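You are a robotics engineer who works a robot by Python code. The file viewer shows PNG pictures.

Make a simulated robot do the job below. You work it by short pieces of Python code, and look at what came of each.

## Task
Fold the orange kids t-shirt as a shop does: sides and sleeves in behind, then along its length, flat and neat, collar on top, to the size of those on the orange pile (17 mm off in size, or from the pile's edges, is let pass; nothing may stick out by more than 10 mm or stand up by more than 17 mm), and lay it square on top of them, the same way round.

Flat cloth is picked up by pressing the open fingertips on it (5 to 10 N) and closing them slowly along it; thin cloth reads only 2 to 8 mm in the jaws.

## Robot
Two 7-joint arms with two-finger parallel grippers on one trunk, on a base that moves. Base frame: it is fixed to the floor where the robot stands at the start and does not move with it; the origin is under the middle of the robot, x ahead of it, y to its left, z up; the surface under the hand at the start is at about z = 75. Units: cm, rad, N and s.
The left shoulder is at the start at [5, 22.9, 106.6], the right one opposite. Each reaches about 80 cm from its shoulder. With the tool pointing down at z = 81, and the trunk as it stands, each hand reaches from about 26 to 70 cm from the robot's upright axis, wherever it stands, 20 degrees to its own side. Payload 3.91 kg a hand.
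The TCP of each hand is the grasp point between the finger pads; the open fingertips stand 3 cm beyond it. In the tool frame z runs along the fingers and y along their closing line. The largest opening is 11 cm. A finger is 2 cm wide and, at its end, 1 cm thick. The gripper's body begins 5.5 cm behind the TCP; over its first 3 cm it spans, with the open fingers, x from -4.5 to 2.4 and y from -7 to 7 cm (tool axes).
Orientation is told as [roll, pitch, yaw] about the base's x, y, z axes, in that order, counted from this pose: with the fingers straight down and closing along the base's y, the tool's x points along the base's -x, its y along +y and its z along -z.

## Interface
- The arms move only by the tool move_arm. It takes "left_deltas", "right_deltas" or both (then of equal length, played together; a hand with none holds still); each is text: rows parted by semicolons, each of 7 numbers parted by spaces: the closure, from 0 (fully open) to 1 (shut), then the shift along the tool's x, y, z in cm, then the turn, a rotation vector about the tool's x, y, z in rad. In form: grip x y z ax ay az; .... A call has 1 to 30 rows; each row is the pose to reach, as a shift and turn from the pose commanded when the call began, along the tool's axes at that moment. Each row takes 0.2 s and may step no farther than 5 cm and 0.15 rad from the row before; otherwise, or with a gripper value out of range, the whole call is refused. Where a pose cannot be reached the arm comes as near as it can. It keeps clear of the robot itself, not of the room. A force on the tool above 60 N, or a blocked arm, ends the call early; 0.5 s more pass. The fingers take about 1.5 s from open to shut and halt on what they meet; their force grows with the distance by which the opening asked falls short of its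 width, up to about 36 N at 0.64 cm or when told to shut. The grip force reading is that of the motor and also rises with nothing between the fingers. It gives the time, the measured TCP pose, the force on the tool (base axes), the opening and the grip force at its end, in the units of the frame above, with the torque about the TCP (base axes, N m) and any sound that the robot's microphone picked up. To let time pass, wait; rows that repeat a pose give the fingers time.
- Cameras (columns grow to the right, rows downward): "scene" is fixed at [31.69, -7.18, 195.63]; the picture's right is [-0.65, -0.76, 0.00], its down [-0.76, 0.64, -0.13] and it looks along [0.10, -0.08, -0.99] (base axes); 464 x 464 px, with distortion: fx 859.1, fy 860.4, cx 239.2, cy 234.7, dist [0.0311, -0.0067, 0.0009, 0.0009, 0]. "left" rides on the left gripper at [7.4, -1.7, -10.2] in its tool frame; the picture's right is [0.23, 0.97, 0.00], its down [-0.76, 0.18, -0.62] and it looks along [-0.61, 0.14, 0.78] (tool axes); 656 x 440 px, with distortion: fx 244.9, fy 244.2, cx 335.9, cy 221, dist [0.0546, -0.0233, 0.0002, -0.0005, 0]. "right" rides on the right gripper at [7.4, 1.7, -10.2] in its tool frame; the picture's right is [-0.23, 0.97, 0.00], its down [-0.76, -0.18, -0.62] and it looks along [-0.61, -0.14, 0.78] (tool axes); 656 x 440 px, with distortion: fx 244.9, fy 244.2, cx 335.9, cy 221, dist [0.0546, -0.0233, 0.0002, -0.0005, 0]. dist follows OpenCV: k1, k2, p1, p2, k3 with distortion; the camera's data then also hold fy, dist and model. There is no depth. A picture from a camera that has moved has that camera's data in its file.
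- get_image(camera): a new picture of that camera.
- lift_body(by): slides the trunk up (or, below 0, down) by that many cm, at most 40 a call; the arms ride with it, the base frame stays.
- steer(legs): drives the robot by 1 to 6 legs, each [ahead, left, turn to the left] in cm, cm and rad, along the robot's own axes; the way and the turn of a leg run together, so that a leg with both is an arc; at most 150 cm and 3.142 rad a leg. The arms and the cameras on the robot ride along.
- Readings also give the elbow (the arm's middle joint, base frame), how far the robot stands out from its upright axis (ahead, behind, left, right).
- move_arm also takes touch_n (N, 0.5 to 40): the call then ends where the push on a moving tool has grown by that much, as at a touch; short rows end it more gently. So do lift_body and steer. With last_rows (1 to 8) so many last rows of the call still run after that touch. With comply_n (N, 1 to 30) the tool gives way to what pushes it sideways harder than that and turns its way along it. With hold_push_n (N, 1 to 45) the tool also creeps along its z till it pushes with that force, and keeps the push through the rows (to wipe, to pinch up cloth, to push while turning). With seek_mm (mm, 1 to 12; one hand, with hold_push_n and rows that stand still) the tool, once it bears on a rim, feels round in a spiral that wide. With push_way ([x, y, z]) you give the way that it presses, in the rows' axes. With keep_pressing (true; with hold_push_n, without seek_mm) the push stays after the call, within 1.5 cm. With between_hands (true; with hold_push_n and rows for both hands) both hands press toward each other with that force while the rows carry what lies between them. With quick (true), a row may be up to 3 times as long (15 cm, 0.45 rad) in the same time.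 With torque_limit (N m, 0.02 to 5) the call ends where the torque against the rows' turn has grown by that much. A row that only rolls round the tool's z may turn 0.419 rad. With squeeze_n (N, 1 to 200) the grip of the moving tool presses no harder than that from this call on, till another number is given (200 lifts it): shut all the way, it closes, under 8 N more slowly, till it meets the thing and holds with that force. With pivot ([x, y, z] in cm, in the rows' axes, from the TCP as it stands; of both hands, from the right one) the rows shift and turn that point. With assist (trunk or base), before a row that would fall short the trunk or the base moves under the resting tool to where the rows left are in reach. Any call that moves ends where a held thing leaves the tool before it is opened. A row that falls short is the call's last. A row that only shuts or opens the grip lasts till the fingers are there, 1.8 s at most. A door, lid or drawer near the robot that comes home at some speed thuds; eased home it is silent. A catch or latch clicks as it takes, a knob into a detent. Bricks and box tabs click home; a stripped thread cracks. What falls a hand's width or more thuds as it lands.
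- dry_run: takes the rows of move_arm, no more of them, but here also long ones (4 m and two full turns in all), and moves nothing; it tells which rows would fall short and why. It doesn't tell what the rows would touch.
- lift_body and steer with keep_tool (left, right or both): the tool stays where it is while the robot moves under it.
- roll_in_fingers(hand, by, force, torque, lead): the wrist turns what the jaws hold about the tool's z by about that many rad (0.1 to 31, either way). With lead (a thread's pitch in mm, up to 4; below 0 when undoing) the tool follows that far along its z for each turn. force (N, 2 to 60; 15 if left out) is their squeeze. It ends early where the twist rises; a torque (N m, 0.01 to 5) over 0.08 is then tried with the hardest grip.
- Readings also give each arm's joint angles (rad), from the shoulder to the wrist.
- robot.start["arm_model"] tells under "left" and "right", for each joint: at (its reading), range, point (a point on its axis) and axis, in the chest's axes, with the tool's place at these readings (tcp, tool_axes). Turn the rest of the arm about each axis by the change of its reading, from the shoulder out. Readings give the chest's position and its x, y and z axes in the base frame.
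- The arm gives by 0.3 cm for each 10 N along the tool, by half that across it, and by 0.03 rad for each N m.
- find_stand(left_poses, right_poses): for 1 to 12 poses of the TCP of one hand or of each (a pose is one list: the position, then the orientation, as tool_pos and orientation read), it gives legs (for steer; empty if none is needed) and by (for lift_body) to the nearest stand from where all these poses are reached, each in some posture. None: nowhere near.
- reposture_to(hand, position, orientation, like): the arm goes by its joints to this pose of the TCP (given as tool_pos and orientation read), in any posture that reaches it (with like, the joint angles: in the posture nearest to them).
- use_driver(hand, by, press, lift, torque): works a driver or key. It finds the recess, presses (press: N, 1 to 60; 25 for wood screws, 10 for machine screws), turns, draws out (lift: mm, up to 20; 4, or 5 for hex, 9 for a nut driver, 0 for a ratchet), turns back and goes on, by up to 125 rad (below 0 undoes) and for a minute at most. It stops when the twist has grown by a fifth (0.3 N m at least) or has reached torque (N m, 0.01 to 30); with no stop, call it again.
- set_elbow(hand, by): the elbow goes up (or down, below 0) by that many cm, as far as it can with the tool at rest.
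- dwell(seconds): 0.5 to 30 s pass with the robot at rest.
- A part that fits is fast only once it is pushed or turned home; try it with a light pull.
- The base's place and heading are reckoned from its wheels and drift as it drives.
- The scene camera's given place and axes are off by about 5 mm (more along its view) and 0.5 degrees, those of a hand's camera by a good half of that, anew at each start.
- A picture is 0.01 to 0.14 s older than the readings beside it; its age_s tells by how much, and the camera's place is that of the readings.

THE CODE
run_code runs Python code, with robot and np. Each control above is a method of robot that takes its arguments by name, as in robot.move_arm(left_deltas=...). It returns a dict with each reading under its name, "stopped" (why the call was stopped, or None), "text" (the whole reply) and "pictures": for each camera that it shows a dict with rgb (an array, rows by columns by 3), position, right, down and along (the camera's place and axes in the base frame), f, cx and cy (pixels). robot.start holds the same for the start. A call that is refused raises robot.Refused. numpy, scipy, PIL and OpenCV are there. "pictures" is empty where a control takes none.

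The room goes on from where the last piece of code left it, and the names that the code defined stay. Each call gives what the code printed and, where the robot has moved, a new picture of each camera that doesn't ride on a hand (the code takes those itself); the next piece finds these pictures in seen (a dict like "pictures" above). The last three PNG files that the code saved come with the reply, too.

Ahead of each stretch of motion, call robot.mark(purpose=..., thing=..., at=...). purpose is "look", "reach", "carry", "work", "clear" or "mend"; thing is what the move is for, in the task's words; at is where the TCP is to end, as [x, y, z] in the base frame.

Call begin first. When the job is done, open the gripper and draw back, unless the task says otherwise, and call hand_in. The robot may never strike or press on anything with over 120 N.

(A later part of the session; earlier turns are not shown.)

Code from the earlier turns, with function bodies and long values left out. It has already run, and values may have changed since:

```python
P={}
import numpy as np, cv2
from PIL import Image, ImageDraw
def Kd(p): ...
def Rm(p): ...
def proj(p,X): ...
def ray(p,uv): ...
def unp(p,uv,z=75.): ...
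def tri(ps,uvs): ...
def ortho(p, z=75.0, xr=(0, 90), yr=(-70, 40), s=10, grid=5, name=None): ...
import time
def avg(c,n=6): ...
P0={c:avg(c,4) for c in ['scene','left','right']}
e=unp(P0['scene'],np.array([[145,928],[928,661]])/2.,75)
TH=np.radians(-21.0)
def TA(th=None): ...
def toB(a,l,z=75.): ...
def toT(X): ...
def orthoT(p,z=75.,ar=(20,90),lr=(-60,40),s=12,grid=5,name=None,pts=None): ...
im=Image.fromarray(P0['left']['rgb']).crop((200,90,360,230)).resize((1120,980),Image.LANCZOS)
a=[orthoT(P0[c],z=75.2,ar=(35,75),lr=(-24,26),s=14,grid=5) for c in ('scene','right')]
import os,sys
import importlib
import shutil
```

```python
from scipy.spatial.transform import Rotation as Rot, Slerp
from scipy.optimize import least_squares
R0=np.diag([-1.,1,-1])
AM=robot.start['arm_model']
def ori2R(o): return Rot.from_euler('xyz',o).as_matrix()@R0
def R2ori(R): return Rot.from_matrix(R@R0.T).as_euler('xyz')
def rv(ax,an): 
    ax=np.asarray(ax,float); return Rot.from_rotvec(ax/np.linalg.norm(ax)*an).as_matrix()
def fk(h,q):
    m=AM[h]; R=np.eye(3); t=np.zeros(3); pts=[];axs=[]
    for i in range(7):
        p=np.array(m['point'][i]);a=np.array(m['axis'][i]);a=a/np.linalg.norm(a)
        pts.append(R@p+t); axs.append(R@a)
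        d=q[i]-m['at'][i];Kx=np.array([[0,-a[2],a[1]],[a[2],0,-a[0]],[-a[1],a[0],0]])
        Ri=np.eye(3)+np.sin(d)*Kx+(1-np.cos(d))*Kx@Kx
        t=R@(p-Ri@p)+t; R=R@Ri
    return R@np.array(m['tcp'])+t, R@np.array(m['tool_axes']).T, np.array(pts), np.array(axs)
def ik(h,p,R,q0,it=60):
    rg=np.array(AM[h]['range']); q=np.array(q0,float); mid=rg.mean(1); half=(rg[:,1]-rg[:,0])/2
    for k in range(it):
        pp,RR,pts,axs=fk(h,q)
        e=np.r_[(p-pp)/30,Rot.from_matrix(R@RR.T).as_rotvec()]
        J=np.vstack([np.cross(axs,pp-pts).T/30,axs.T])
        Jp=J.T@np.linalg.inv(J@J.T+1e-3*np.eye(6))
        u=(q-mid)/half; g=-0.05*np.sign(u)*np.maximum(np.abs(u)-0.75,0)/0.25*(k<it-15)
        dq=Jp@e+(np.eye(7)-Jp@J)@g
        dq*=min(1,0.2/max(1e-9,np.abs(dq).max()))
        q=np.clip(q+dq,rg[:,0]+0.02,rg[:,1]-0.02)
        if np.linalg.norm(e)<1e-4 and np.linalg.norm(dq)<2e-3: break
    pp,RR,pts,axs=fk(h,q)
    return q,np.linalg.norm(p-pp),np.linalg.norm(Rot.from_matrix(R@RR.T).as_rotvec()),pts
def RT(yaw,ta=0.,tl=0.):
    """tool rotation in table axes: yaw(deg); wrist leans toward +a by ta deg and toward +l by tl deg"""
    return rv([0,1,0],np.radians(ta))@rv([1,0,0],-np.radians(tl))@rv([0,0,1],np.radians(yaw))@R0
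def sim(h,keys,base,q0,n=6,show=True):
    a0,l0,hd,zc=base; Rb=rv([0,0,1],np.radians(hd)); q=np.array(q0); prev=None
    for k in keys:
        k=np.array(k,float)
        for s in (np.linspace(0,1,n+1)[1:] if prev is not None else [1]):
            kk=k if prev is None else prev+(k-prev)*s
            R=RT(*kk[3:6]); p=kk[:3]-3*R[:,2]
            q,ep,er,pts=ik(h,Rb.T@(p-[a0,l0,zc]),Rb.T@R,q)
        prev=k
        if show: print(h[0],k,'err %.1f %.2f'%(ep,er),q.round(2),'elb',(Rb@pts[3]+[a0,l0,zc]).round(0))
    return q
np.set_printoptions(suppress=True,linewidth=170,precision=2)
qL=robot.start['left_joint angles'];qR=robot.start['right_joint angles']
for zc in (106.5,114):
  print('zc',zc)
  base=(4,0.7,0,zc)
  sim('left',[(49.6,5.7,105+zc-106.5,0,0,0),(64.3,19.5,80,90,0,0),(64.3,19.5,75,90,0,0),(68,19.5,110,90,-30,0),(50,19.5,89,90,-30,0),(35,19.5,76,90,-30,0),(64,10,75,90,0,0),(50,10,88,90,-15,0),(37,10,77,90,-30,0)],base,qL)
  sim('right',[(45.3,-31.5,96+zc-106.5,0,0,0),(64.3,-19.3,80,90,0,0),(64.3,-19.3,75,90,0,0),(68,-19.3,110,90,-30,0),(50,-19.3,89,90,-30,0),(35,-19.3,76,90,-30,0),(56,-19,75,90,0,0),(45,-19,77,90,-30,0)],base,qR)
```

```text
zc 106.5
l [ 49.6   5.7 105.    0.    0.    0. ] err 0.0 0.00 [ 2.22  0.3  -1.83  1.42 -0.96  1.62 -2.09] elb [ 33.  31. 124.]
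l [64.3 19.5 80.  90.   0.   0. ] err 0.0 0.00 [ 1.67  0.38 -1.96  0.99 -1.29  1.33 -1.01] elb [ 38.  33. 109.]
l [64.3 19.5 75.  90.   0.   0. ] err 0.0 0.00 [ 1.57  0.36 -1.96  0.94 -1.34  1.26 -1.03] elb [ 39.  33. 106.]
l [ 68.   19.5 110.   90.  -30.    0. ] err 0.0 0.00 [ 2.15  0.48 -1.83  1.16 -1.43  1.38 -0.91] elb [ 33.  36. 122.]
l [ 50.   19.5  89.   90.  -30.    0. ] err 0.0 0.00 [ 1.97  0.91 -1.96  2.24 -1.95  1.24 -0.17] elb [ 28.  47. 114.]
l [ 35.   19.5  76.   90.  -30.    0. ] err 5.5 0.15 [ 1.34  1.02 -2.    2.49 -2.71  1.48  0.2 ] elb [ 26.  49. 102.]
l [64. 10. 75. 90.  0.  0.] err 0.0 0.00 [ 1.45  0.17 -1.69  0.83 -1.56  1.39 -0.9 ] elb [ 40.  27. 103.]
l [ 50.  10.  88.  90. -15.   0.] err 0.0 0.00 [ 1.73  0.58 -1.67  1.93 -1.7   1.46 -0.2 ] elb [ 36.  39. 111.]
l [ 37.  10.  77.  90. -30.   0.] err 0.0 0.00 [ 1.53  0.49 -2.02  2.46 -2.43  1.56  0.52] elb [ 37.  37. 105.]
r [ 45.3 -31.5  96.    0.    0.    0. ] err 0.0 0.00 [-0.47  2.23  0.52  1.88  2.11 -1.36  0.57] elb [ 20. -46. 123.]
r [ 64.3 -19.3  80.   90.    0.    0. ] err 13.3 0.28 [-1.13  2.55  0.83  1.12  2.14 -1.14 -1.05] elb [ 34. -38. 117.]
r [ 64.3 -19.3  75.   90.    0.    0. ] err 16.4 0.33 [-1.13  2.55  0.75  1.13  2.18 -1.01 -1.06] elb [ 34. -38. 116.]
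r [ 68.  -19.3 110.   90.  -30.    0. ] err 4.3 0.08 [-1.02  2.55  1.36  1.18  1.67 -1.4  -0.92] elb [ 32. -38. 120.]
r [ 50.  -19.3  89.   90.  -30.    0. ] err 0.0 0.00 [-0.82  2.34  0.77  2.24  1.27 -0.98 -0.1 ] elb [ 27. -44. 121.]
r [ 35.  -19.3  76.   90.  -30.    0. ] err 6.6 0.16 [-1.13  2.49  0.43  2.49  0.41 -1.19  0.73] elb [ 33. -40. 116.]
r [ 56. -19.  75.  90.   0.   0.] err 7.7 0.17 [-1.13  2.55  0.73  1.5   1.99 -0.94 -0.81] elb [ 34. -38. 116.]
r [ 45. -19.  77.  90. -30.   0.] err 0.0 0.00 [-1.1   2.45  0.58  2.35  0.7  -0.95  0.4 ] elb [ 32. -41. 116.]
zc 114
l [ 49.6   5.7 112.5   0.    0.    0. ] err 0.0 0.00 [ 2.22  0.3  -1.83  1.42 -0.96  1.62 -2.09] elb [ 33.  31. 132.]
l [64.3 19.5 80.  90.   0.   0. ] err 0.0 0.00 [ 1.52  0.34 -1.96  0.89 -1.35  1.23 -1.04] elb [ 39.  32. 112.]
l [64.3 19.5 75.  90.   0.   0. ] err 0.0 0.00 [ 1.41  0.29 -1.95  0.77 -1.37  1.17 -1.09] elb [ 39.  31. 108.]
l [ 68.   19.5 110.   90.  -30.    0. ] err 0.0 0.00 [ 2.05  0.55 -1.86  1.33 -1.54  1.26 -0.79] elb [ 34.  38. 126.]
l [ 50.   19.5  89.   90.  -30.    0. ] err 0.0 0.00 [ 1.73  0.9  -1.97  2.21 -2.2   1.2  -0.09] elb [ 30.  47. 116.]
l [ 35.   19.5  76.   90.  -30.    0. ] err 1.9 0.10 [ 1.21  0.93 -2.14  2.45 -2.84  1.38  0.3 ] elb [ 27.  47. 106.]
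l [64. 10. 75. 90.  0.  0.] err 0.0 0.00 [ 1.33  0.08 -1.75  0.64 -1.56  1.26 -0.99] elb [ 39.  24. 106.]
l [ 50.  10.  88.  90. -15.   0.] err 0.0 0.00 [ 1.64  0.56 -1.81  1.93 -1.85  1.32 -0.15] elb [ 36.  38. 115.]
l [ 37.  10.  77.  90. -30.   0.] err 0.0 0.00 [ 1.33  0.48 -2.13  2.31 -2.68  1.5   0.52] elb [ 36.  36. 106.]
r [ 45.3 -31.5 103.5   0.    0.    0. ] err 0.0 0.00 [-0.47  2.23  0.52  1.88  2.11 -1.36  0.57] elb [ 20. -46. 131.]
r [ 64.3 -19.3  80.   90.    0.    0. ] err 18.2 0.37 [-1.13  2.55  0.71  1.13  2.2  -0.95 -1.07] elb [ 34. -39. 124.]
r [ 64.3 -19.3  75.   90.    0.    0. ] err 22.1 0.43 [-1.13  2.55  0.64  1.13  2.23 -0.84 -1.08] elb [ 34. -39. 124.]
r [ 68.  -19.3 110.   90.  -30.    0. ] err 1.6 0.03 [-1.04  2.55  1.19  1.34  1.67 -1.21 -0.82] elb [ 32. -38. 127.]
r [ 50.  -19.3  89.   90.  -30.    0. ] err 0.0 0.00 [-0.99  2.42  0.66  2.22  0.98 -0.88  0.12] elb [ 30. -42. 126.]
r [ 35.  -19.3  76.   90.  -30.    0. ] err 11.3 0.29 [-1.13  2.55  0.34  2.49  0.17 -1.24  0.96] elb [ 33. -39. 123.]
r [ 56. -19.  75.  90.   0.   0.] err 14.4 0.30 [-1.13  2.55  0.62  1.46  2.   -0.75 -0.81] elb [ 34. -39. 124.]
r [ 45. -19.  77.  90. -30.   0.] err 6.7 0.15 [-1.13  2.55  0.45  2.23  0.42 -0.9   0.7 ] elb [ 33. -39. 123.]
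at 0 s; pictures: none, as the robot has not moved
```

```python
S=dict(robot.start)
def show(r,keys=('time','stopped')):
    global S
    S.update({k:v for k,v in r.items() if k not in('pictures',)})
    print('t',r.get('time'),'stopped',r.get('stopped'),'base',r.get('robot x, y, heading'),'chest',r.get('chest position'))
    for h in('left','right'):
        if h+'_tool_pos' in r:
            R=ori2R(r[h+'_orientation']);p=np.array(r[h+'_tool_pos'])
            print(' ',h,'tip(T)',toT(p+3*R[:,2]),'ori',np.degrees(r[h+'_orientation']).round(1),'F(T)',toT(np.array(r[h+'_contact_force'])),'w',r[h+'_gripper_width'],'gf',r[h+'_grasp_force'],'q',np.array(r[h+'_joint angles']))
robot.mark(purpose='reach',thing='orange kids t-shirt',at=[float(x) for x in toB(64.3,19.5,80)])
r=robot.steer(legs=[[4,0,float(TH)]])
show(r); print(r['text'])
P1={c:avg(c,4) for c in ['scene','left','right']}
Image.fromarray(P1['right']['rgb']).resize((1312,880),Image.LANCZOS).save('a.png')
orthoT(P1['right'],z=80.5,ar=(36,68),lr=(-52,-20),s=28,grid=2,name='b.png')
orthoT(P1['left'],z=75.2,ar=(25,85),lr=(-30,40),s=14,grid=5,name='c.png')
```

```text
t 1.8 stopped None base [4.03, -1.02, -0.353] chest [3.87, -0.69, 106.55]
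  left tip(T) [ 49.42   6.27 104.97] ori [  0.2   0.2 -20.1] F(T) [ 0.   0.  -0.3] w 11.0 gf 0.1 q [ 2.1   0.32 -1.67  1.42 -1.08  1.72 -2.02]
  right tip(T) [ 45.55 -31.08  95.77] ori [ -0.3   0.  -20.5] F(T) [-0.04  0.09  0.  ] w 11.0 gf 0.0 q [-0.48  2.23  0.52  1.88  2.11 -1.35  0.58]
time: 1.8
left_tool_pos: [48.39, -11.87, 107.97]
left_orientation: [0.003, 0.004, -0.351]
left_contact_force: [0.0, 0.0, -0.3]
left_ft_torque: [-0.01, 0.01, 0.0]
left_gripper_width: 11.0
left_grasp_force: 0.1
left_joint angles: [2.105, 0.318, -1.67, 1.417, -1.079, 1.721, -2.025]
left_elbow: [43.6, 17.31, 121.69]
right_tool_pos: [31.39, -45.32, 98.77]
right_orientation: [-0.005, 0.0, -0.358]
right_contact_force: [0.0, 0.1, 0.0]
right_ft_torque: [-0.01, 0.01, 0.0]
right_gripper_width: 11.0
right_grasp_force: 0.0
right_joint angles: [-0.478, 2.232, 0.517, 1.883, 2.107, -1.353, 0.579]
right_elbow: [2.28, -49.98, 123.31]
trunk travel left (down, up): [-28.6, 21.7]
robot x, y, heading: [4.03, -1.02, -0.353]
stands out: [50.0, 30.0, 37.0, 54.0]
chest position: [3.87, -0.69, 106.55]
chest axes: [[0.9373, -0.3484, 0.0], [0.3484, 0.9373, 0.0001], [0.0, -0.0001, 1.0]]
at 2 s; pictures: scene, a.png, b.png, c.png
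```

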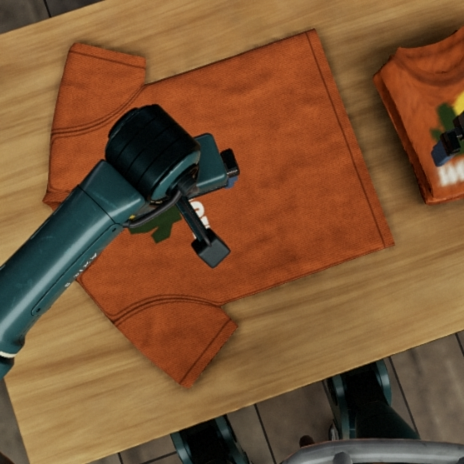

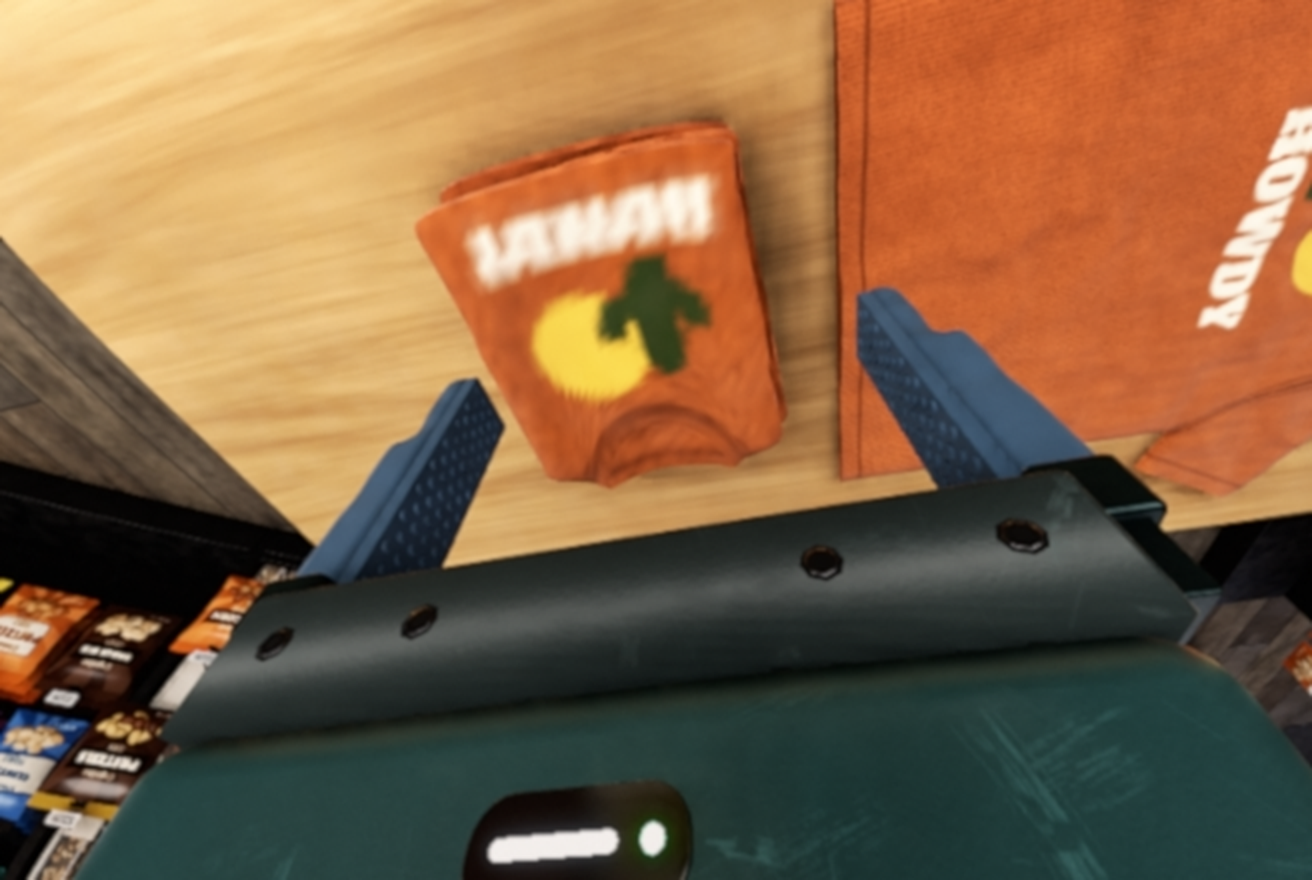

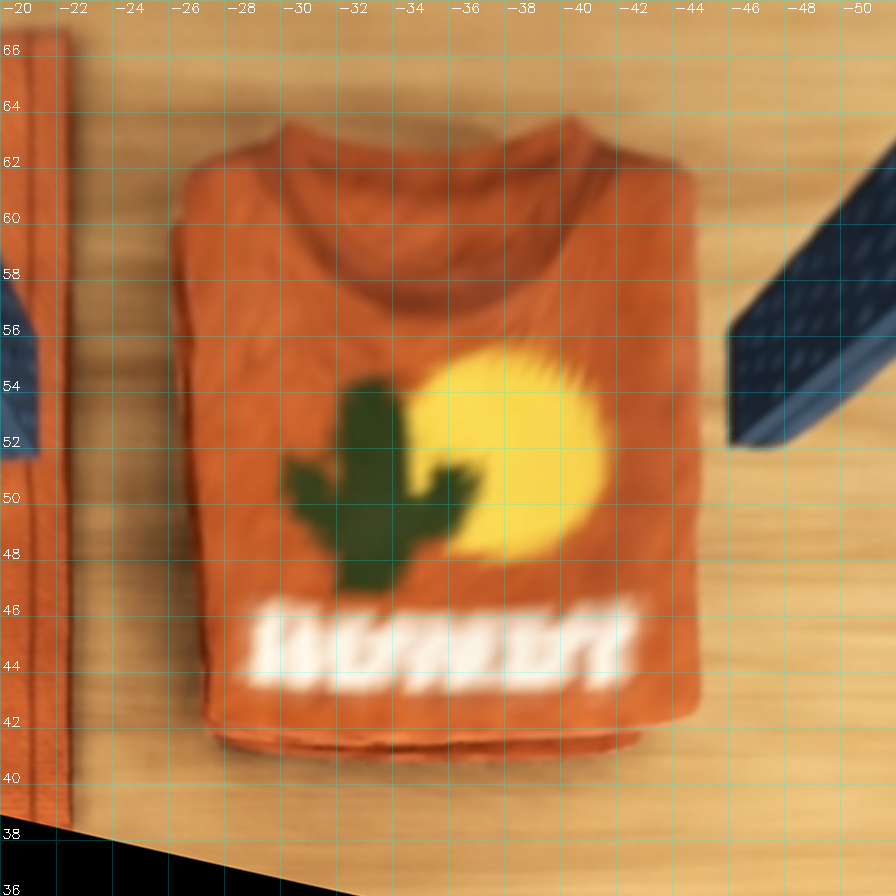

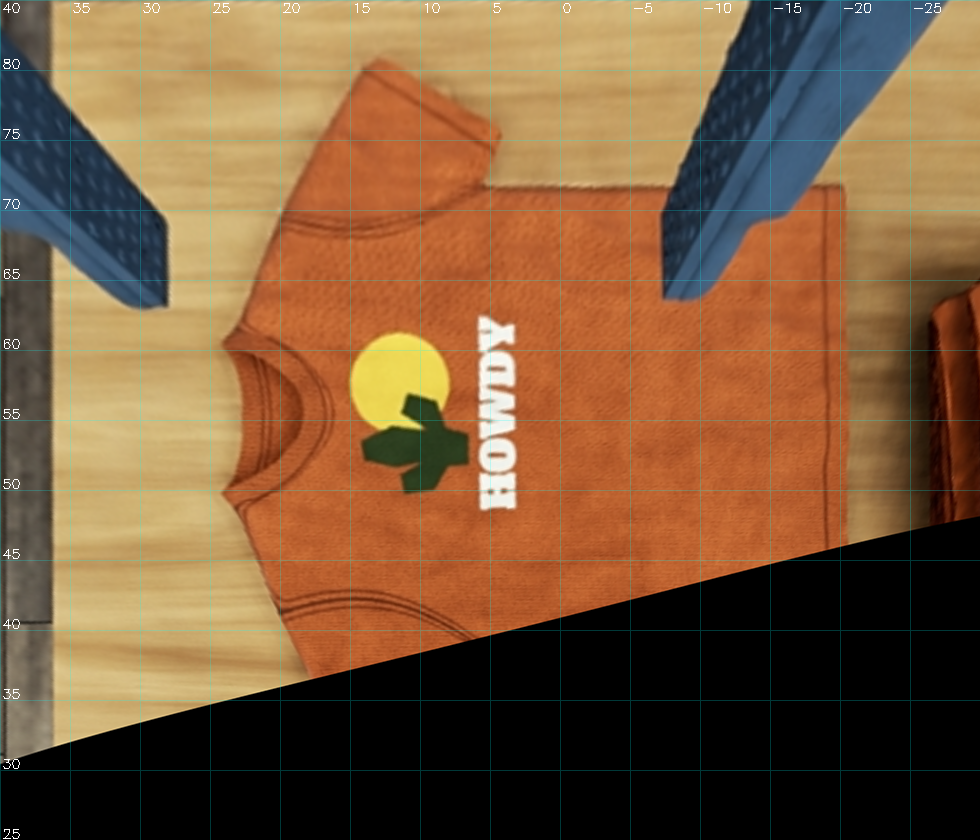

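```python
RTB=rv([0,0,1],TH)
def pose(a,l,z,yaw,ta=0.,tl=0.):
    """fingertip position (table axes) -> TCP pose in base frame"""
    R=RTB@RT(yaw,ta,tl); return toB(a,l,z)-3*R[:,2],R
def cur(h): return np.array(S[h+'_tool_pos'],float),ori2R(S[h+'_orientation'])
CMD={h:cur(h) for h in('left','right')}
def rows(p0R0,poses,grips):
    p0,Rr=p0R0; out=[]
    if np.isscalar(grips): grips=[grips]*len(poses)
    for (p,R),g in zip(poses,grips):
        d=Rr.T@(p-p0); w=Rot.from_matrix(Rr.T@R).as_rotvec()
        out.append('%.4f %.3f %.3f %.3f %.4f %.4f %.4f'%(g,*d,*w))
    return '; '.join(out)
def steps(p0R0,poses):
    pr=[p0R0]+list(poses)
    return max(np.linalg.norm(b[0]-a[0]) for a,b in zip(pr,pr[1:])),max(np.linalg.norm(Rot.from_matrix(a[1].T@b[1]).as_rotvec()) for a,b in zip(pr,pr[1:]))
def ease(n,k=0.6):
    s=np.arange(1,n+1)/n; return (1-k)*s+k*(0.5-0.5*np.cos(np.pi*s))
def line(A,B,n,k=0.6):
    sl=Slerp([0,1],Rot.from_matrix([A[1],B[1]]))
    return [(A[0]+(B[0]-A[0])*s,sl(min(s,1)).as_matrix()) for s in ease(n,k)]
def G(w): return float(np.clip(1-w/11.,0,1))
base=(4.1,0.5,0.8,106.5)
for q0 in ([1.6,0.4,-1.96,1.0,1.8,-1.3,-1.0],[1.2,0.5,-1.2,1.0,1.5,-1.3,-1.0]):
    sim('right',[(64.5,-19.2,79,90,0,0),(64.5,-19.2,75,90,0,0),(68,-19.2,110,90,-25,0),(50,-19.2,89,90,-25,0),(38,-19.2,76,90,-25,0),(58,-19,75,90,0,0),(47,-19,77,90,-30,0)],base,q0)
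sim('left',[(49.4,6.3,105,0,0,0),(64.5,19.3,79,90,0,0),(64.5,19.3,75,90,0,0),(68,19.3,110,90,-25,0),(50,19.3,89,90,-25,0),(38,19.3,76,90,-25,0),(67,10,75,90,0,0)],base,qL)
pl=line(cur('left'),pose(64.7,19.3,79,90),16); pr=line(cur('right'),pose(64.7,-19.2,79,90),16)
print(steps(cur('left'),pl),steps(cur('right'),pr))
print(robot.dry_run(left_deltas=rows(cur('left'),pl,G(5)))['text'])
print(robot.dry_run(right_deltas=rows(cur('right'),pr,G(5)))['text'])
```

```text
r [ 64.5 -19.2  79.   90.    0.    0. ] err 0.0 0.00 [ 1.64  0.42 -1.94  1.    1.81 -1.32 -1.02] elb [ 39. -33. 108.]
r [ 64.5 -19.2  75.   90.    0.    0. ] err 0.0 0.00 [ 1.56  0.4  -1.94  0.96  1.79 -1.27 -1.03] elb [ 39. -32. 106.]
r [ 68.  -19.2 110.   90.  -25.    0. ] err 0.0 0.00 [ 2.13  0.46 -1.8   1.06  1.75 -1.47 -0.98] elb [ 34. -34. 121.]
r [ 50.  -19.2  89.   90.  -25.    0. ] err 0.0 0.00 [ 1.99  0.94 -1.96  2.19  1.32 -1.26 -0.27] elb [ 28. -46. 114.]
r [ 38.  -19.2  76.   90.  -25.    0. ] err 1.4 0.04 [ 1.42  1.06 -1.94  2.49  0.66 -1.36  0.07] elb [ 26. -48. 103.]
r [ 58. -19.  75.  90.   0.   0.] err 0.0 0.00 [ 1.51  0.61 -1.79  1.38  1.57 -1.32 -0.78] elb [ 36. -38. 105.]
r [ 47. -19.  77.  90. -30.   0.] err 0.0 0.00 [ 1.53  0.98 -1.94  2.29  0.73 -1.23 -0.02] elb [ 29. -47. 105.]
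r [ 64.5 -19.2  79.   90.    0.    0. ] err 0.0 0.00 [ 1.38  0.44 -1.38  1.    1.37 -1.57 -1.01] elb [ 38. -33. 101.]
r [ 64.5 -19.2  75.   90.    0.    0. ] err 0.0 0.00 [ 1.32  0.42 -1.4   0.96  1.35 -1.49 -1.03] elb [ 38. -33. 100.]
r [ 68.  -19.2 110.   90.  -25.    0. ] err 0.0 0.00 [ 2.03  0.48 -1.6   1.06  1.59 -1.57 -0.97] elb [ 35. -34. 119.]
r [ 50.  -19.2  89.   90.  -25.    0. ] err 0.0 0.00 [ 1.82  0.97 -1.77  2.19  1.28 -1.35 -0.3 ] elb [ 28. -47. 111.]
r [ 38.  -19.2  76.   90.  -25.    0. ] err 1.4 0.04 [ 1.42  1.06 -1.94  2.49  0.66 -1.36  0.07] elb [ 26. -48. 103.]
r [ 58. -19.  75.  90.   0.   0.] err 0.0 0.00 [ 1.51  0.61 -1.79  1.38  1.57 -1.32 -0.78] elb [ 36. -38. 105.]
r [ 47. -19.  77.  90. -30.   0.] err 0.0 0.00 [ 1.53  0.98 -1.94  2.29  0.73 -1.23 -0.02] elb [ 29. -47. 105.]
l [ 49.4   6.3 105.    0.    0.    0. ] err 0.0 0.00 [ 2.22  0.31 -1.83  1.43 -0.96  1.62 -2.1 ] elb [ 33.  31. 124.]
l [64.5 19.3 79.  90.   0.   0. ] err 0.0 0.00 [ 1.64  0.34 -1.96  0.94 -1.3   1.32 -1.03] elb [ 38.  33. 108.]
l [64.5 19.3 75.  90.   0.   0. ] err 0.0 0.00 [ 1.56  0.33 -1.95  0.9  -1.33  1.27 -1.05] elb [ 39.  32. 105.]
l [ 68.   19.3 110.   90.  -25.    0. ] err 0.0 0.00 [ 2.13  0.4  -1.82  1.01 -1.37  1.46 -0.99] elb [ 34.  34. 122.]
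l [ 50.   19.3  89.   90.  -25.    0. ] err 0.0 0.00 [ 1.99  0.87 -1.96  2.16 -1.81  1.24 -0.25] elb [ 28.  46. 114.]
l [ 38.   19.3  76.   90.  -25.    0. ] err 0.4 0.01 [ 1.46  0.98 -1.96  2.49 -2.46  1.37  0.11] elb [ 27.  48. 104.]
l [67. 10. 75. 90.  0.  0.] err 0.0 0.00 [ 1.44 -0.03 -1.71  0.42 -1.5   1.39 -1.13] elb [ 39.  21. 102.]
(np.float64(2.7420134742497293), np.float64(0.12990881895277)) (np.float64(2.3458659795819066), np.float64(0.13049300377081824))
every row is in reach
right hand would fall short: row 11, 12, 13, 14, 15, 16 (row 11: joint 1, 2 at its end (1 is at the shoulder); short by 1.5 cm and 0.087 rad; another posture of the arm reaches the last pose; with assist the robot looks for a place from which the rows are in reach)
at 2 s; pictures: scene
```

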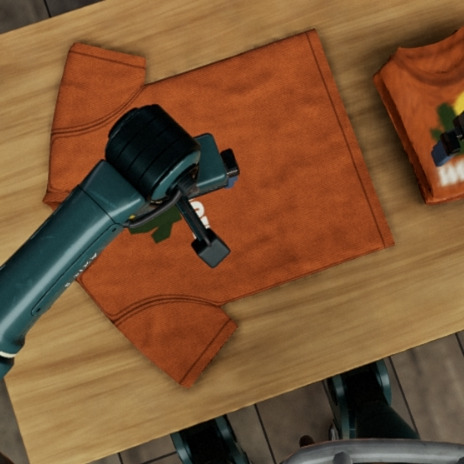

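```python
p,R=pose(58,-21,91,65)
Rb=rv([0,0,1],np.radians(0.8))
q,ep,er,_=ik('right',Rb.T@(toT(p)-[4.1,0.5,106.5]),Rb.T@RTB.T@R,[1.8,0.7,-1.7,1.4,1.7,-1.4,-0.5]); print(q,ep,er)
robot.mark(purpose='reach',thing='orange kids t-shirt',at=[float(x) for x in pose(64.7,-19.2,75,90)[0]])
try:
    r=robot.reposture_to(hand='right',position=[float(x) for x in p],orientation=[float(x) for x in R2ori(R)],like=[float(x) for x in q])
    show(r); print(r['text'])
except robot.Refused as e: print('refused',e)
```

```text
[ 1.84  0.67 -1.78  1.41  1.79 -1.56 -0.4 ] 9.28837906260555e-05 5.244289117240341e-06
t 6.5 stopped None base [4.04, -1.02, -0.353] chest [3.88, -0.68, 106.53]
  left tip(T) [ 49.43   6.25 104.99] ori [  0.1   0.1 -20.1] F(T) [-0.22  0.02 -0.6 ] w 11.0 gf 0.1 q [ 2.11  0.32 -1.67  1.42 -1.08  1.72 -2.02]
  right tip(T) [ 58.03 -21.01  90.99] ori [-0.2  0.1 44.1] F(T) [-0.19 -0.07 -0.2 ] w 11.0 gf 0.0 q [ 1.79  0.67 -1.72  1.4   1.74 -1.59 -0.41]
time: 6.5
left_tool_pos: [48.39, -11.89, 107.99]
left_orientation: [0.002, 0.002, -0.351]
left_contact_force: [-0.2, 0.1, -0.6]
left_ft_torque: [-0.02, -0.02, 0.0]
left_gripper_width: 11.0
left_grasp_force: 0.1
left_joint angles: [2.107, 0.316, -1.67, 1.417, -1.077, 1.721, -2.025]
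left_elbow: [43.61, 17.21, 121.7]
right_tool_pos: [46.64, -40.4, 93.99]
right_orientation: [-0.003, 0.002, 0.77]
right_contact_force: [-0.2, 0.0, -0.2]
right_ft_torque: [0.0, -0.02, -0.01]
right_gripper_width: 11.0
right_grasp_force: 0.0
right_joint angles: [1.794, 0.667, -1.717, 1.396, 1.742, -1.595, -0.408]
right_elbow: [17.89, -49.12, 111.89]
trunk travel left (down, up): [-28.6, 21.7]
robot x, y, heading: [4.04, -1.02, -0.353]
stands out: [61.0, 30.0, 37.0, 47.0]
chest position: [3.88, -0.68, 106.53]
chest axes: [[0.9372, -0.3488, 0.0001], [0.3488, 0.9372, 0.0], [-0.0001, 0.0, 1.0]]
at 6 s; pictures: scene
```

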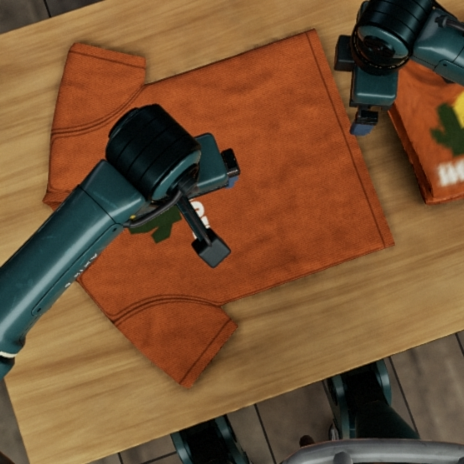

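```python
def go(L=None,Rr=None,gl=None,gr=None,**kw):
    a={}
    if L is not None: a['left_deltas']=rows(CMD['left'],L,gl)
    if Rr is not None: a['right_deltas']=rows(CMD['right'],Rr,gr)
    r=robot.move_arm(**a,**kw); show(r)
    plain=not r['stopped'] and not any(k in kw for k in('hold_push_n','comply_n','assist'))
    for h,Pp in(('left',L),('right',Rr)):
        if Pp is not None:
            c=cur(h); CMD[h]=Pp[-1] if plain and np.linalg.norm(c[0]-Pp[-1][0])<0.5 else c
    extra=[l for l in r['text'].split('\n') if not any(l.startswith(k) for k in('time','left_','right_','trunk travel','robot x','stands out','chest'))]
    if extra: print('\n'.join(extra))
    return r
def dry(L=None,Rr=None,gl=1,gr=1):
    a={}
    if L is not None: a['left_deltas']=rows(CMD['left'],L,gl); print('L steps',np.round(steps(CMD['left'],L),3))
    if Rr is not None: a['right_deltas']=rows(CMD['right'],Rr,gr); print('R steps',np.round(steps(CMD['right'],Rr),3))
    print(robot.dry_run(**a)['text'])
def snap(n=3):
    return {c:avg(c,n) for c in ['scene','left','right']}
def big(p,name,k=2): 
    im=Image.fromarray(p['rgb']); im.resize((int(im.width*k),int(im.height*k)),Image.LANCZOS).save(name)
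CMD={h:cur(h) for h in('left','right')}
n=15
pl=line(CMD['left'],pose(64.7,19.3,78,90),n); pr=line(CMD['right'],pose(64.7,-19.2,78,90),n)
dry(pl,pr,G(5),G(5))
g=list(np.linspace(0,G(5),n+1)[1:])
robot.mark(purpose='reach',thing='orange kids t-shirt',at=[float(x) for x in pose(64.7,19.3,75,90)[0]])
r=go(pl,pr,g,g)
P2=snap()
big(P2['left'],'a.png');big(P2['right'],'b.png')
Image.fromarray(np.hstack([orthoT(P2['left'],z=75.2,ar=(52,78),lr=(10,30),s=30,grid=1),orthoT(P2['right'],z=75.2,ar=(52,78),lr=(-28,-8),s=30,grid=1)])).save('c.png')
```

```text
L steps [3.01 0.14]
R steps [1.32 0.04]
every row is in reach
t 9.9 stopped None base [4.04, -1.02, -0.353] chest [3.9, -0.7, 106.41]
  left tip(T) [64.65 19.31 78.  ] ori [ 0.1 -0.2 69.2] F(T) [-0.37 -0.14 -0.6 ] w 4.99 gf 0.1 q [ 1.64  0.32 -2.    0.91 -1.26  1.29 -1.05]
  right tip(T) [ 64.69 -19.18  78.  ] ori [ 0.3 -0.2 69. ] F(T) [ 0.05 -0.41  0.  ] w 4.99 gf 0.1 q [ 1.54  0.42 -1.75  0.95  1.67 -1.4  -1.04]
left joints allow a turn about the tool's z of: [1.92, -4.189]
right joints allow a turn about the tool's z of: [4.014, -1.92]
at 10 s; pictures: scene, a.png, b.png, c.png
```

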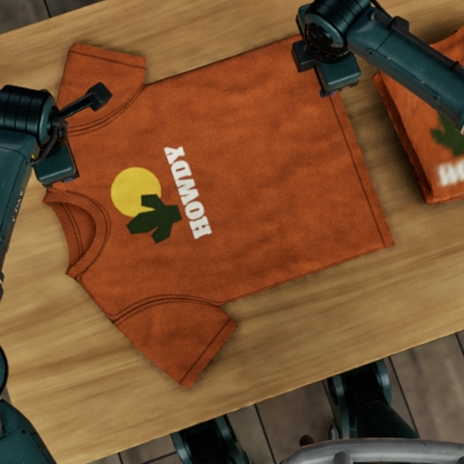

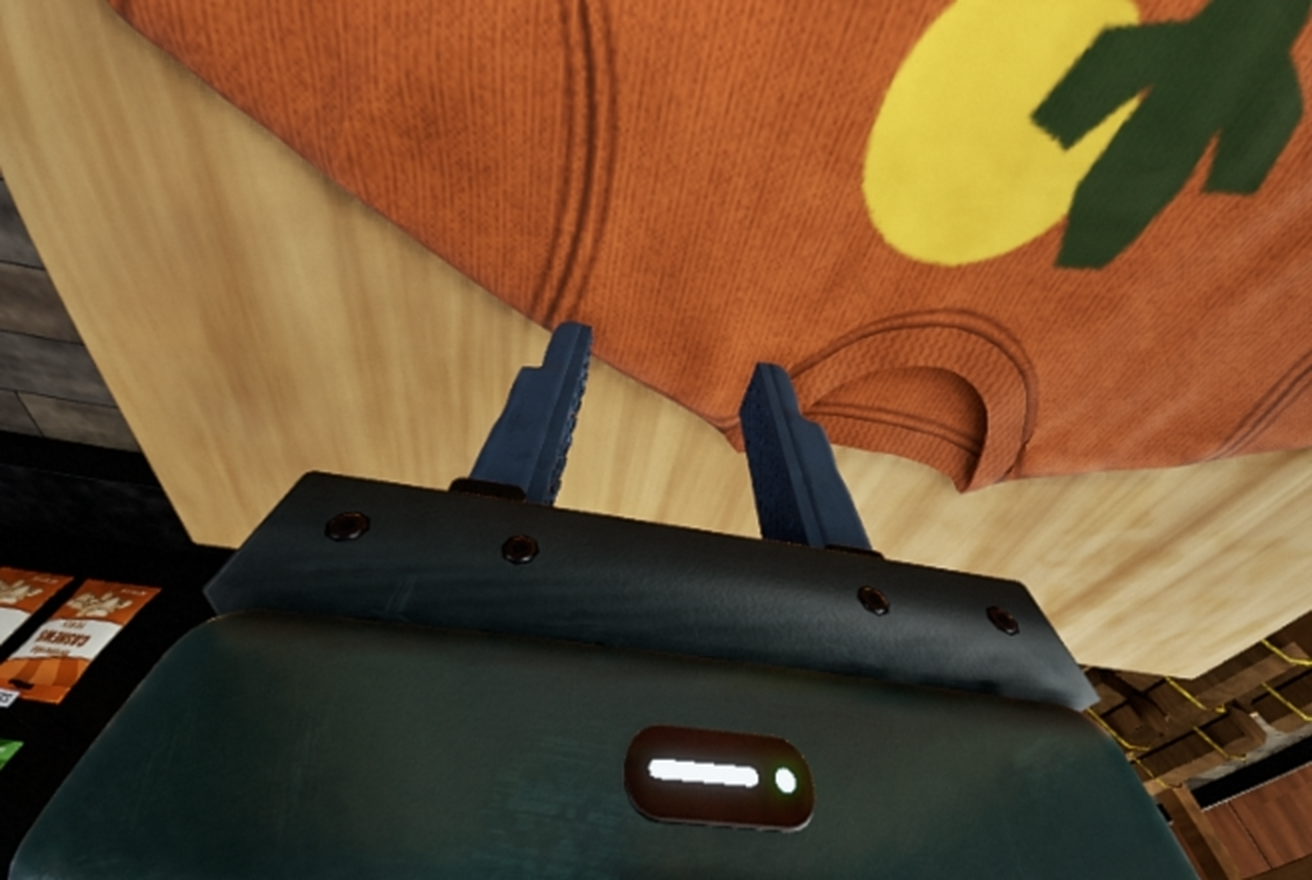

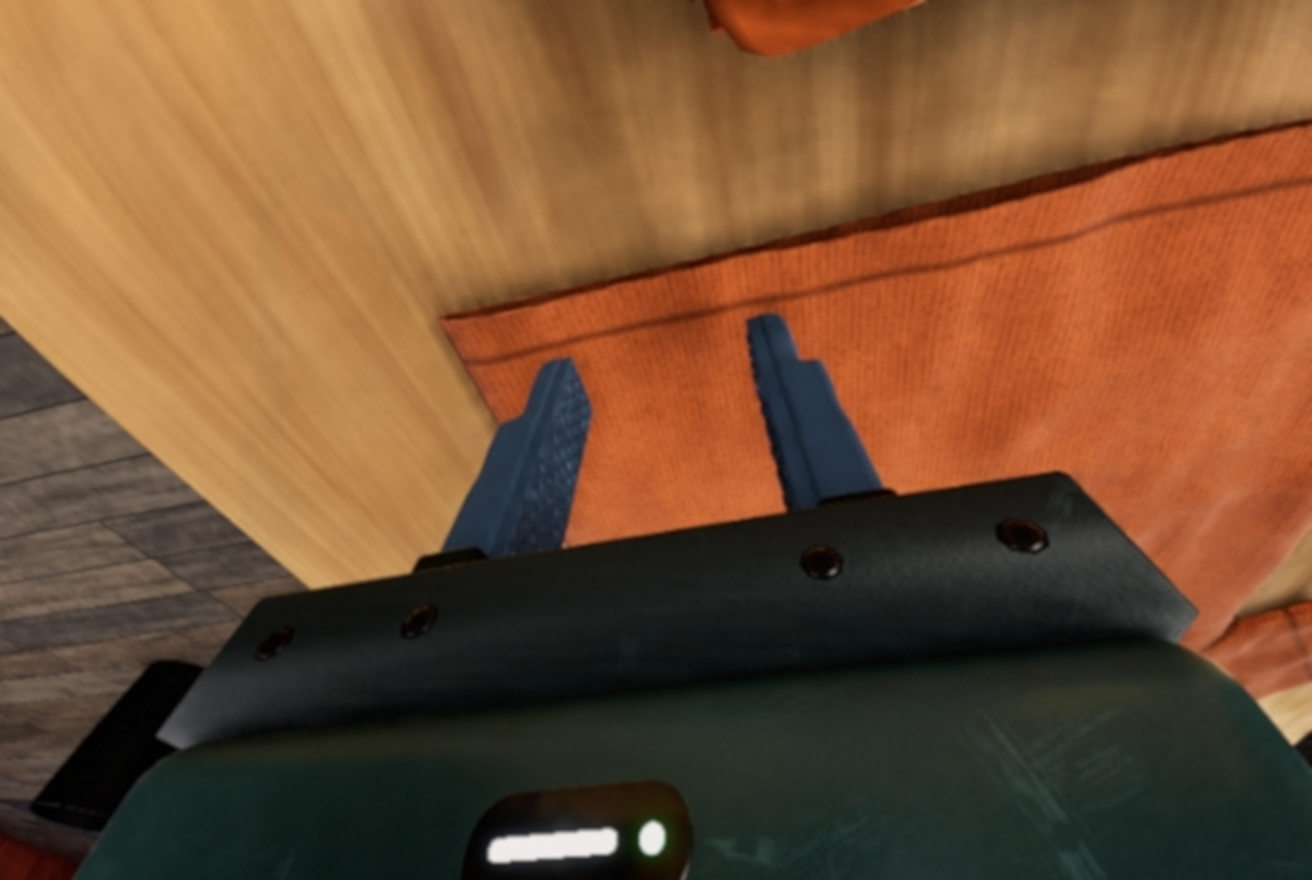

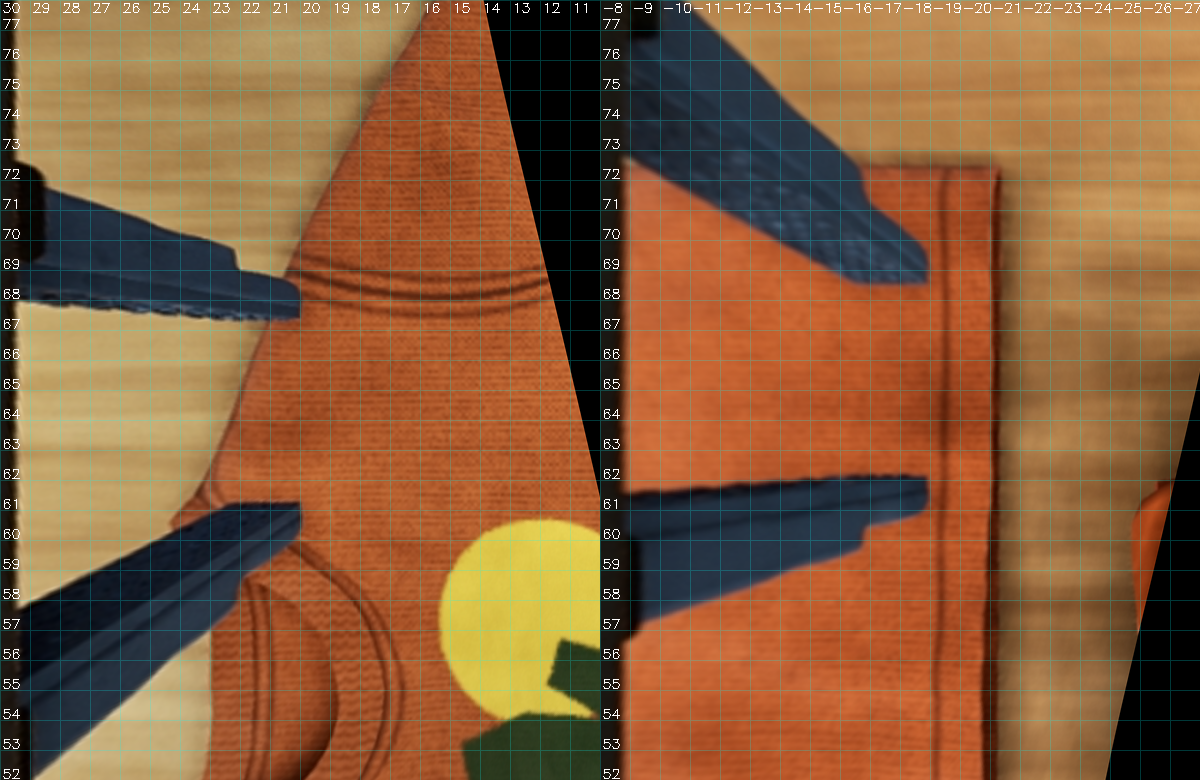

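```python
robot.mark(purpose='reach',thing='orange kids t-shirt',at=[float(x) for x in pose(64.5,19.2,75,90)[0]])
pl=line(CMD['left'],pose(64.5,19.2,76.2,90),3); pr=line(CMD['right'],pose(64.7,-19.6,76.2,90),3)
t0=time.time()
r=go(pl,pr,G(5),G(5))
r=go([CMD['left']]*6,[CMD['right']]*6,G(5),G(5),hold_push_n=8)
print(time.time()-t0)
P3=snap()
big(P3['left'],'a.png');big(P3['right'],'b.png')
```

```text
t 10.9 stopped None base [4.05, -1.02, -0.353] chest [3.9, -0.69, 106.41]
  left tip(T) [64.47 19.19 76.19] ori [ 0.   0.  69.1] F(T) [ 0.06  0.13 -0.1 ] w 4.99 gf 0.1 q [ 1.61  0.32 -2.01  0.9  -1.27  1.26 -1.04]
  right tip(T) [ 64.64 -19.58  76.2 ] ori [ 0.3 -0.2 69. ] F(T) [-0.07  0.19  0.  ] w 4.99 gf 0.0 q [ 1.5   0.42 -1.75  0.93  1.65 -1.37 -1.05]
left joints allow a turn about the tool's z of: [1.92, -4.189]
right joints allow a turn about the tool's z of: [4.014, -1.92]
t 12.4 stopped None base [4.05, -1.02, -0.353] chest [3.77, -0.61, 106.42]
  left tip(T) [64.45 19.22 74.9 ] ori [ 0.   0.  69.1] F(T) [-0.9  0.4  9.1] w 4.99 gf 0.2 q [ 1.58  0.3  -2.01  0.88 -1.28  1.25 -1.06]
  right tip(T) [ 64.64 -19.61  75.61] ori [ 0.  -0.1 68.9] F(T) [-1.05 -0.62  7.8 ] w 4.99 gf 0.1 q [ 1.49  0.41 -1.75  0.92  1.64 -1.36 -1.05]
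left joints allow a turn about the tool's z of: [1.92, -4.189]
right joints allow a turn about the tool's z of: [4.014, -1.92]
17.09259581565857
at 12 s; pictures: scene, a.png, b.png
```

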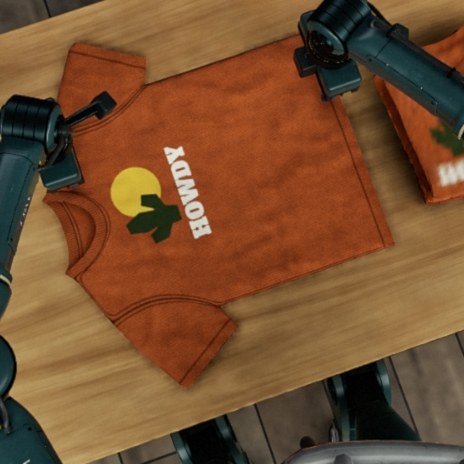

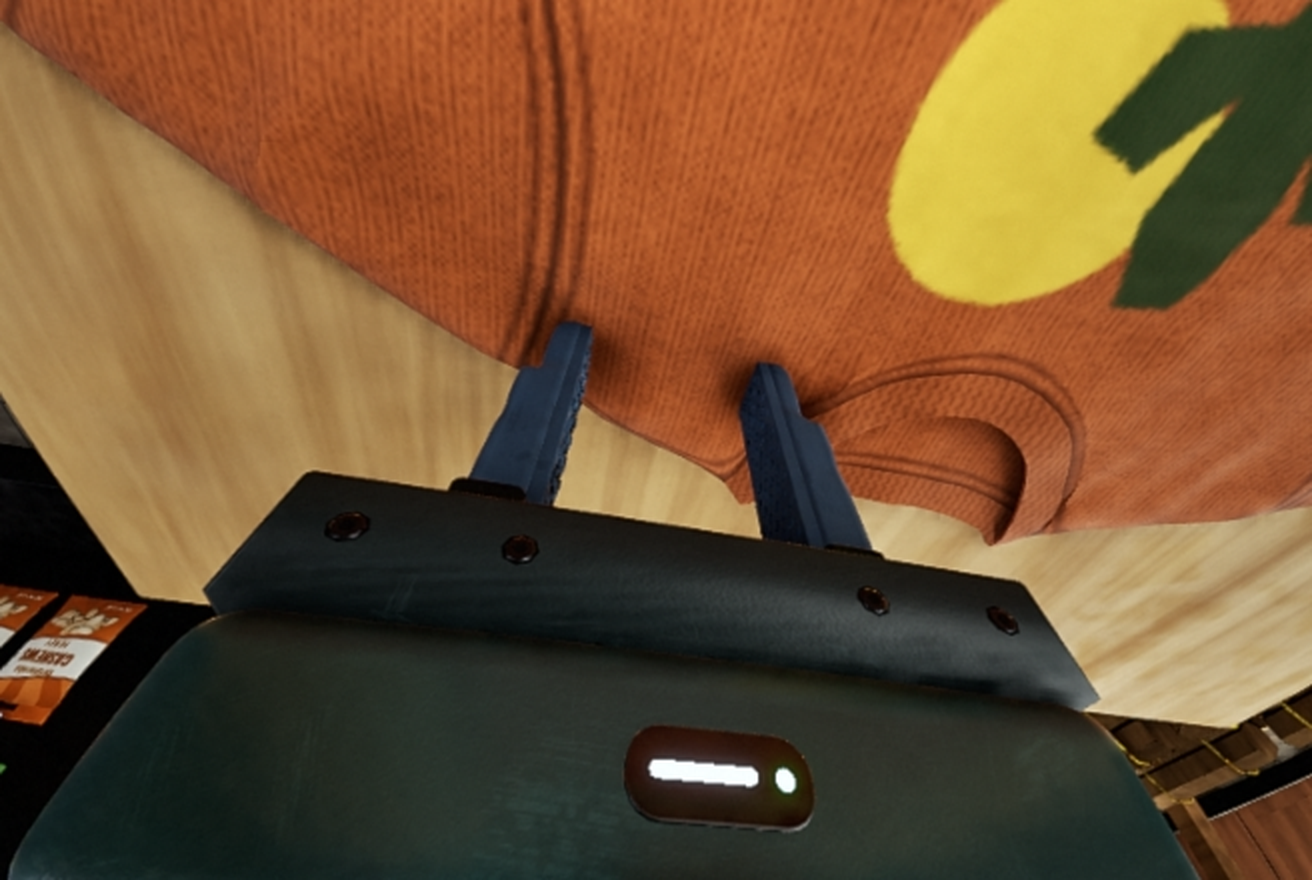

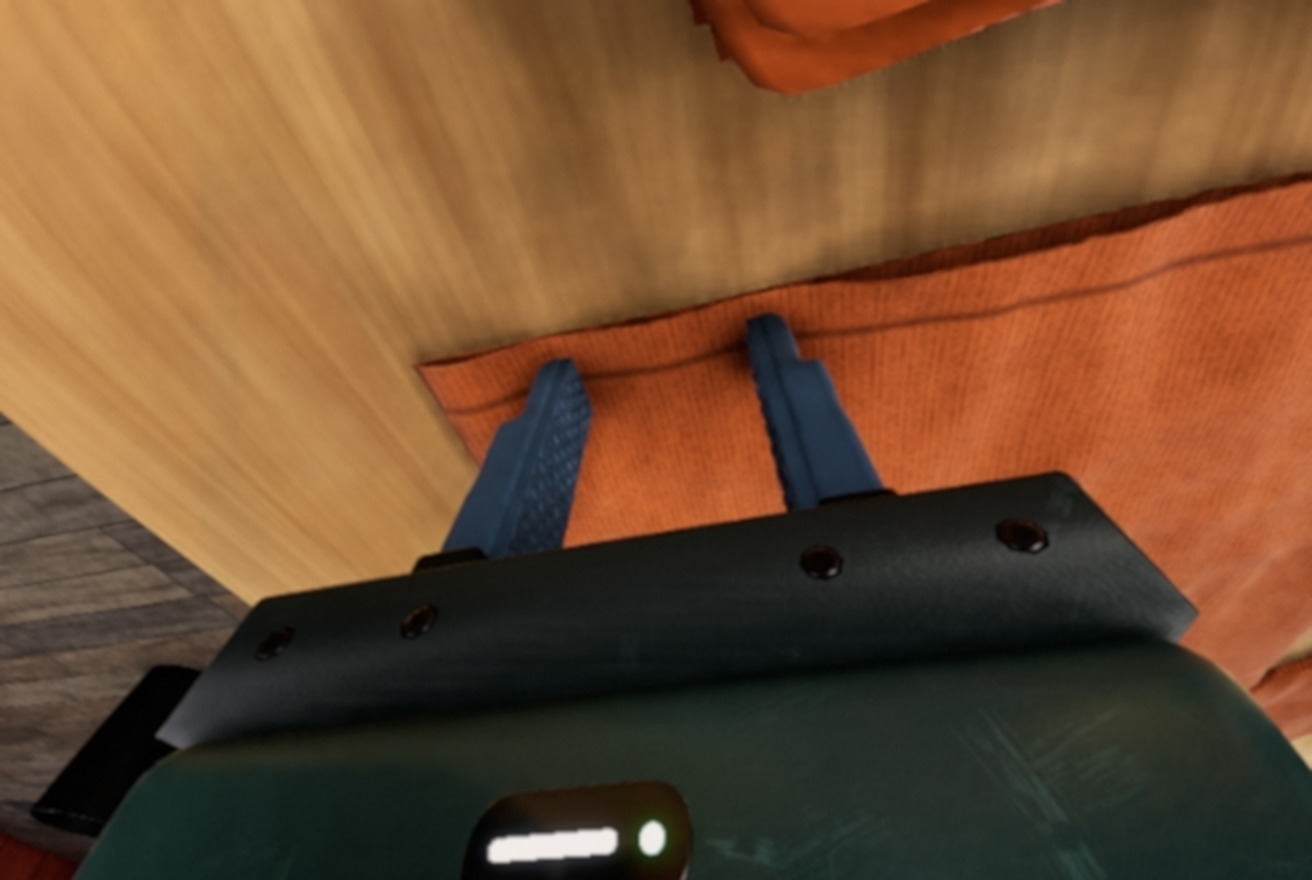

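```python
robot.mark(purpose='work',thing='orange kids t-shirt',at=[float(x) for x in cur('left')[0]])
ws=[4.5,4.0,3.5,3.0,2.5,2.0,1.4,0,0]
g=[G(w) for w in ws]
r=go([CMD['left']]*len(g),[CMD['right']]*len(g),g,g,hold_push_n=8)
P4=snap()
big(P4['left'],'a.png');big(P4['right'],'b.png')
```

```text
t 16.4 stopped None base [4.04, -1.02, -0.353] chest [3.79, -0.62, 106.4]
  left tip(T) [64.52 19.2  74.94] ori [-0.1  0.  68.9] F(T) [-1.08  0.02  7.9 ] w 0.39 gf 35.7 q [ 1.58  0.3  -2.    0.88 -1.28  1.25 -1.06]
  right tip(T) [ 64.72 -19.54  75.62] ori [-0.1 -0.1 68.9] F(T) [0.97 0.27 7.  ] w 0.39 gf 36.1 q [ 1.49  0.41 -1.74  0.92  1.64 -1.36 -1.05]
left joints allow a turn about the tool's z of: [1.92, -4.189]
right joints allow a turn about the tool's z of: [4.014, -1.92]
at 16 s; pictures: scene, a.png, b.png
```

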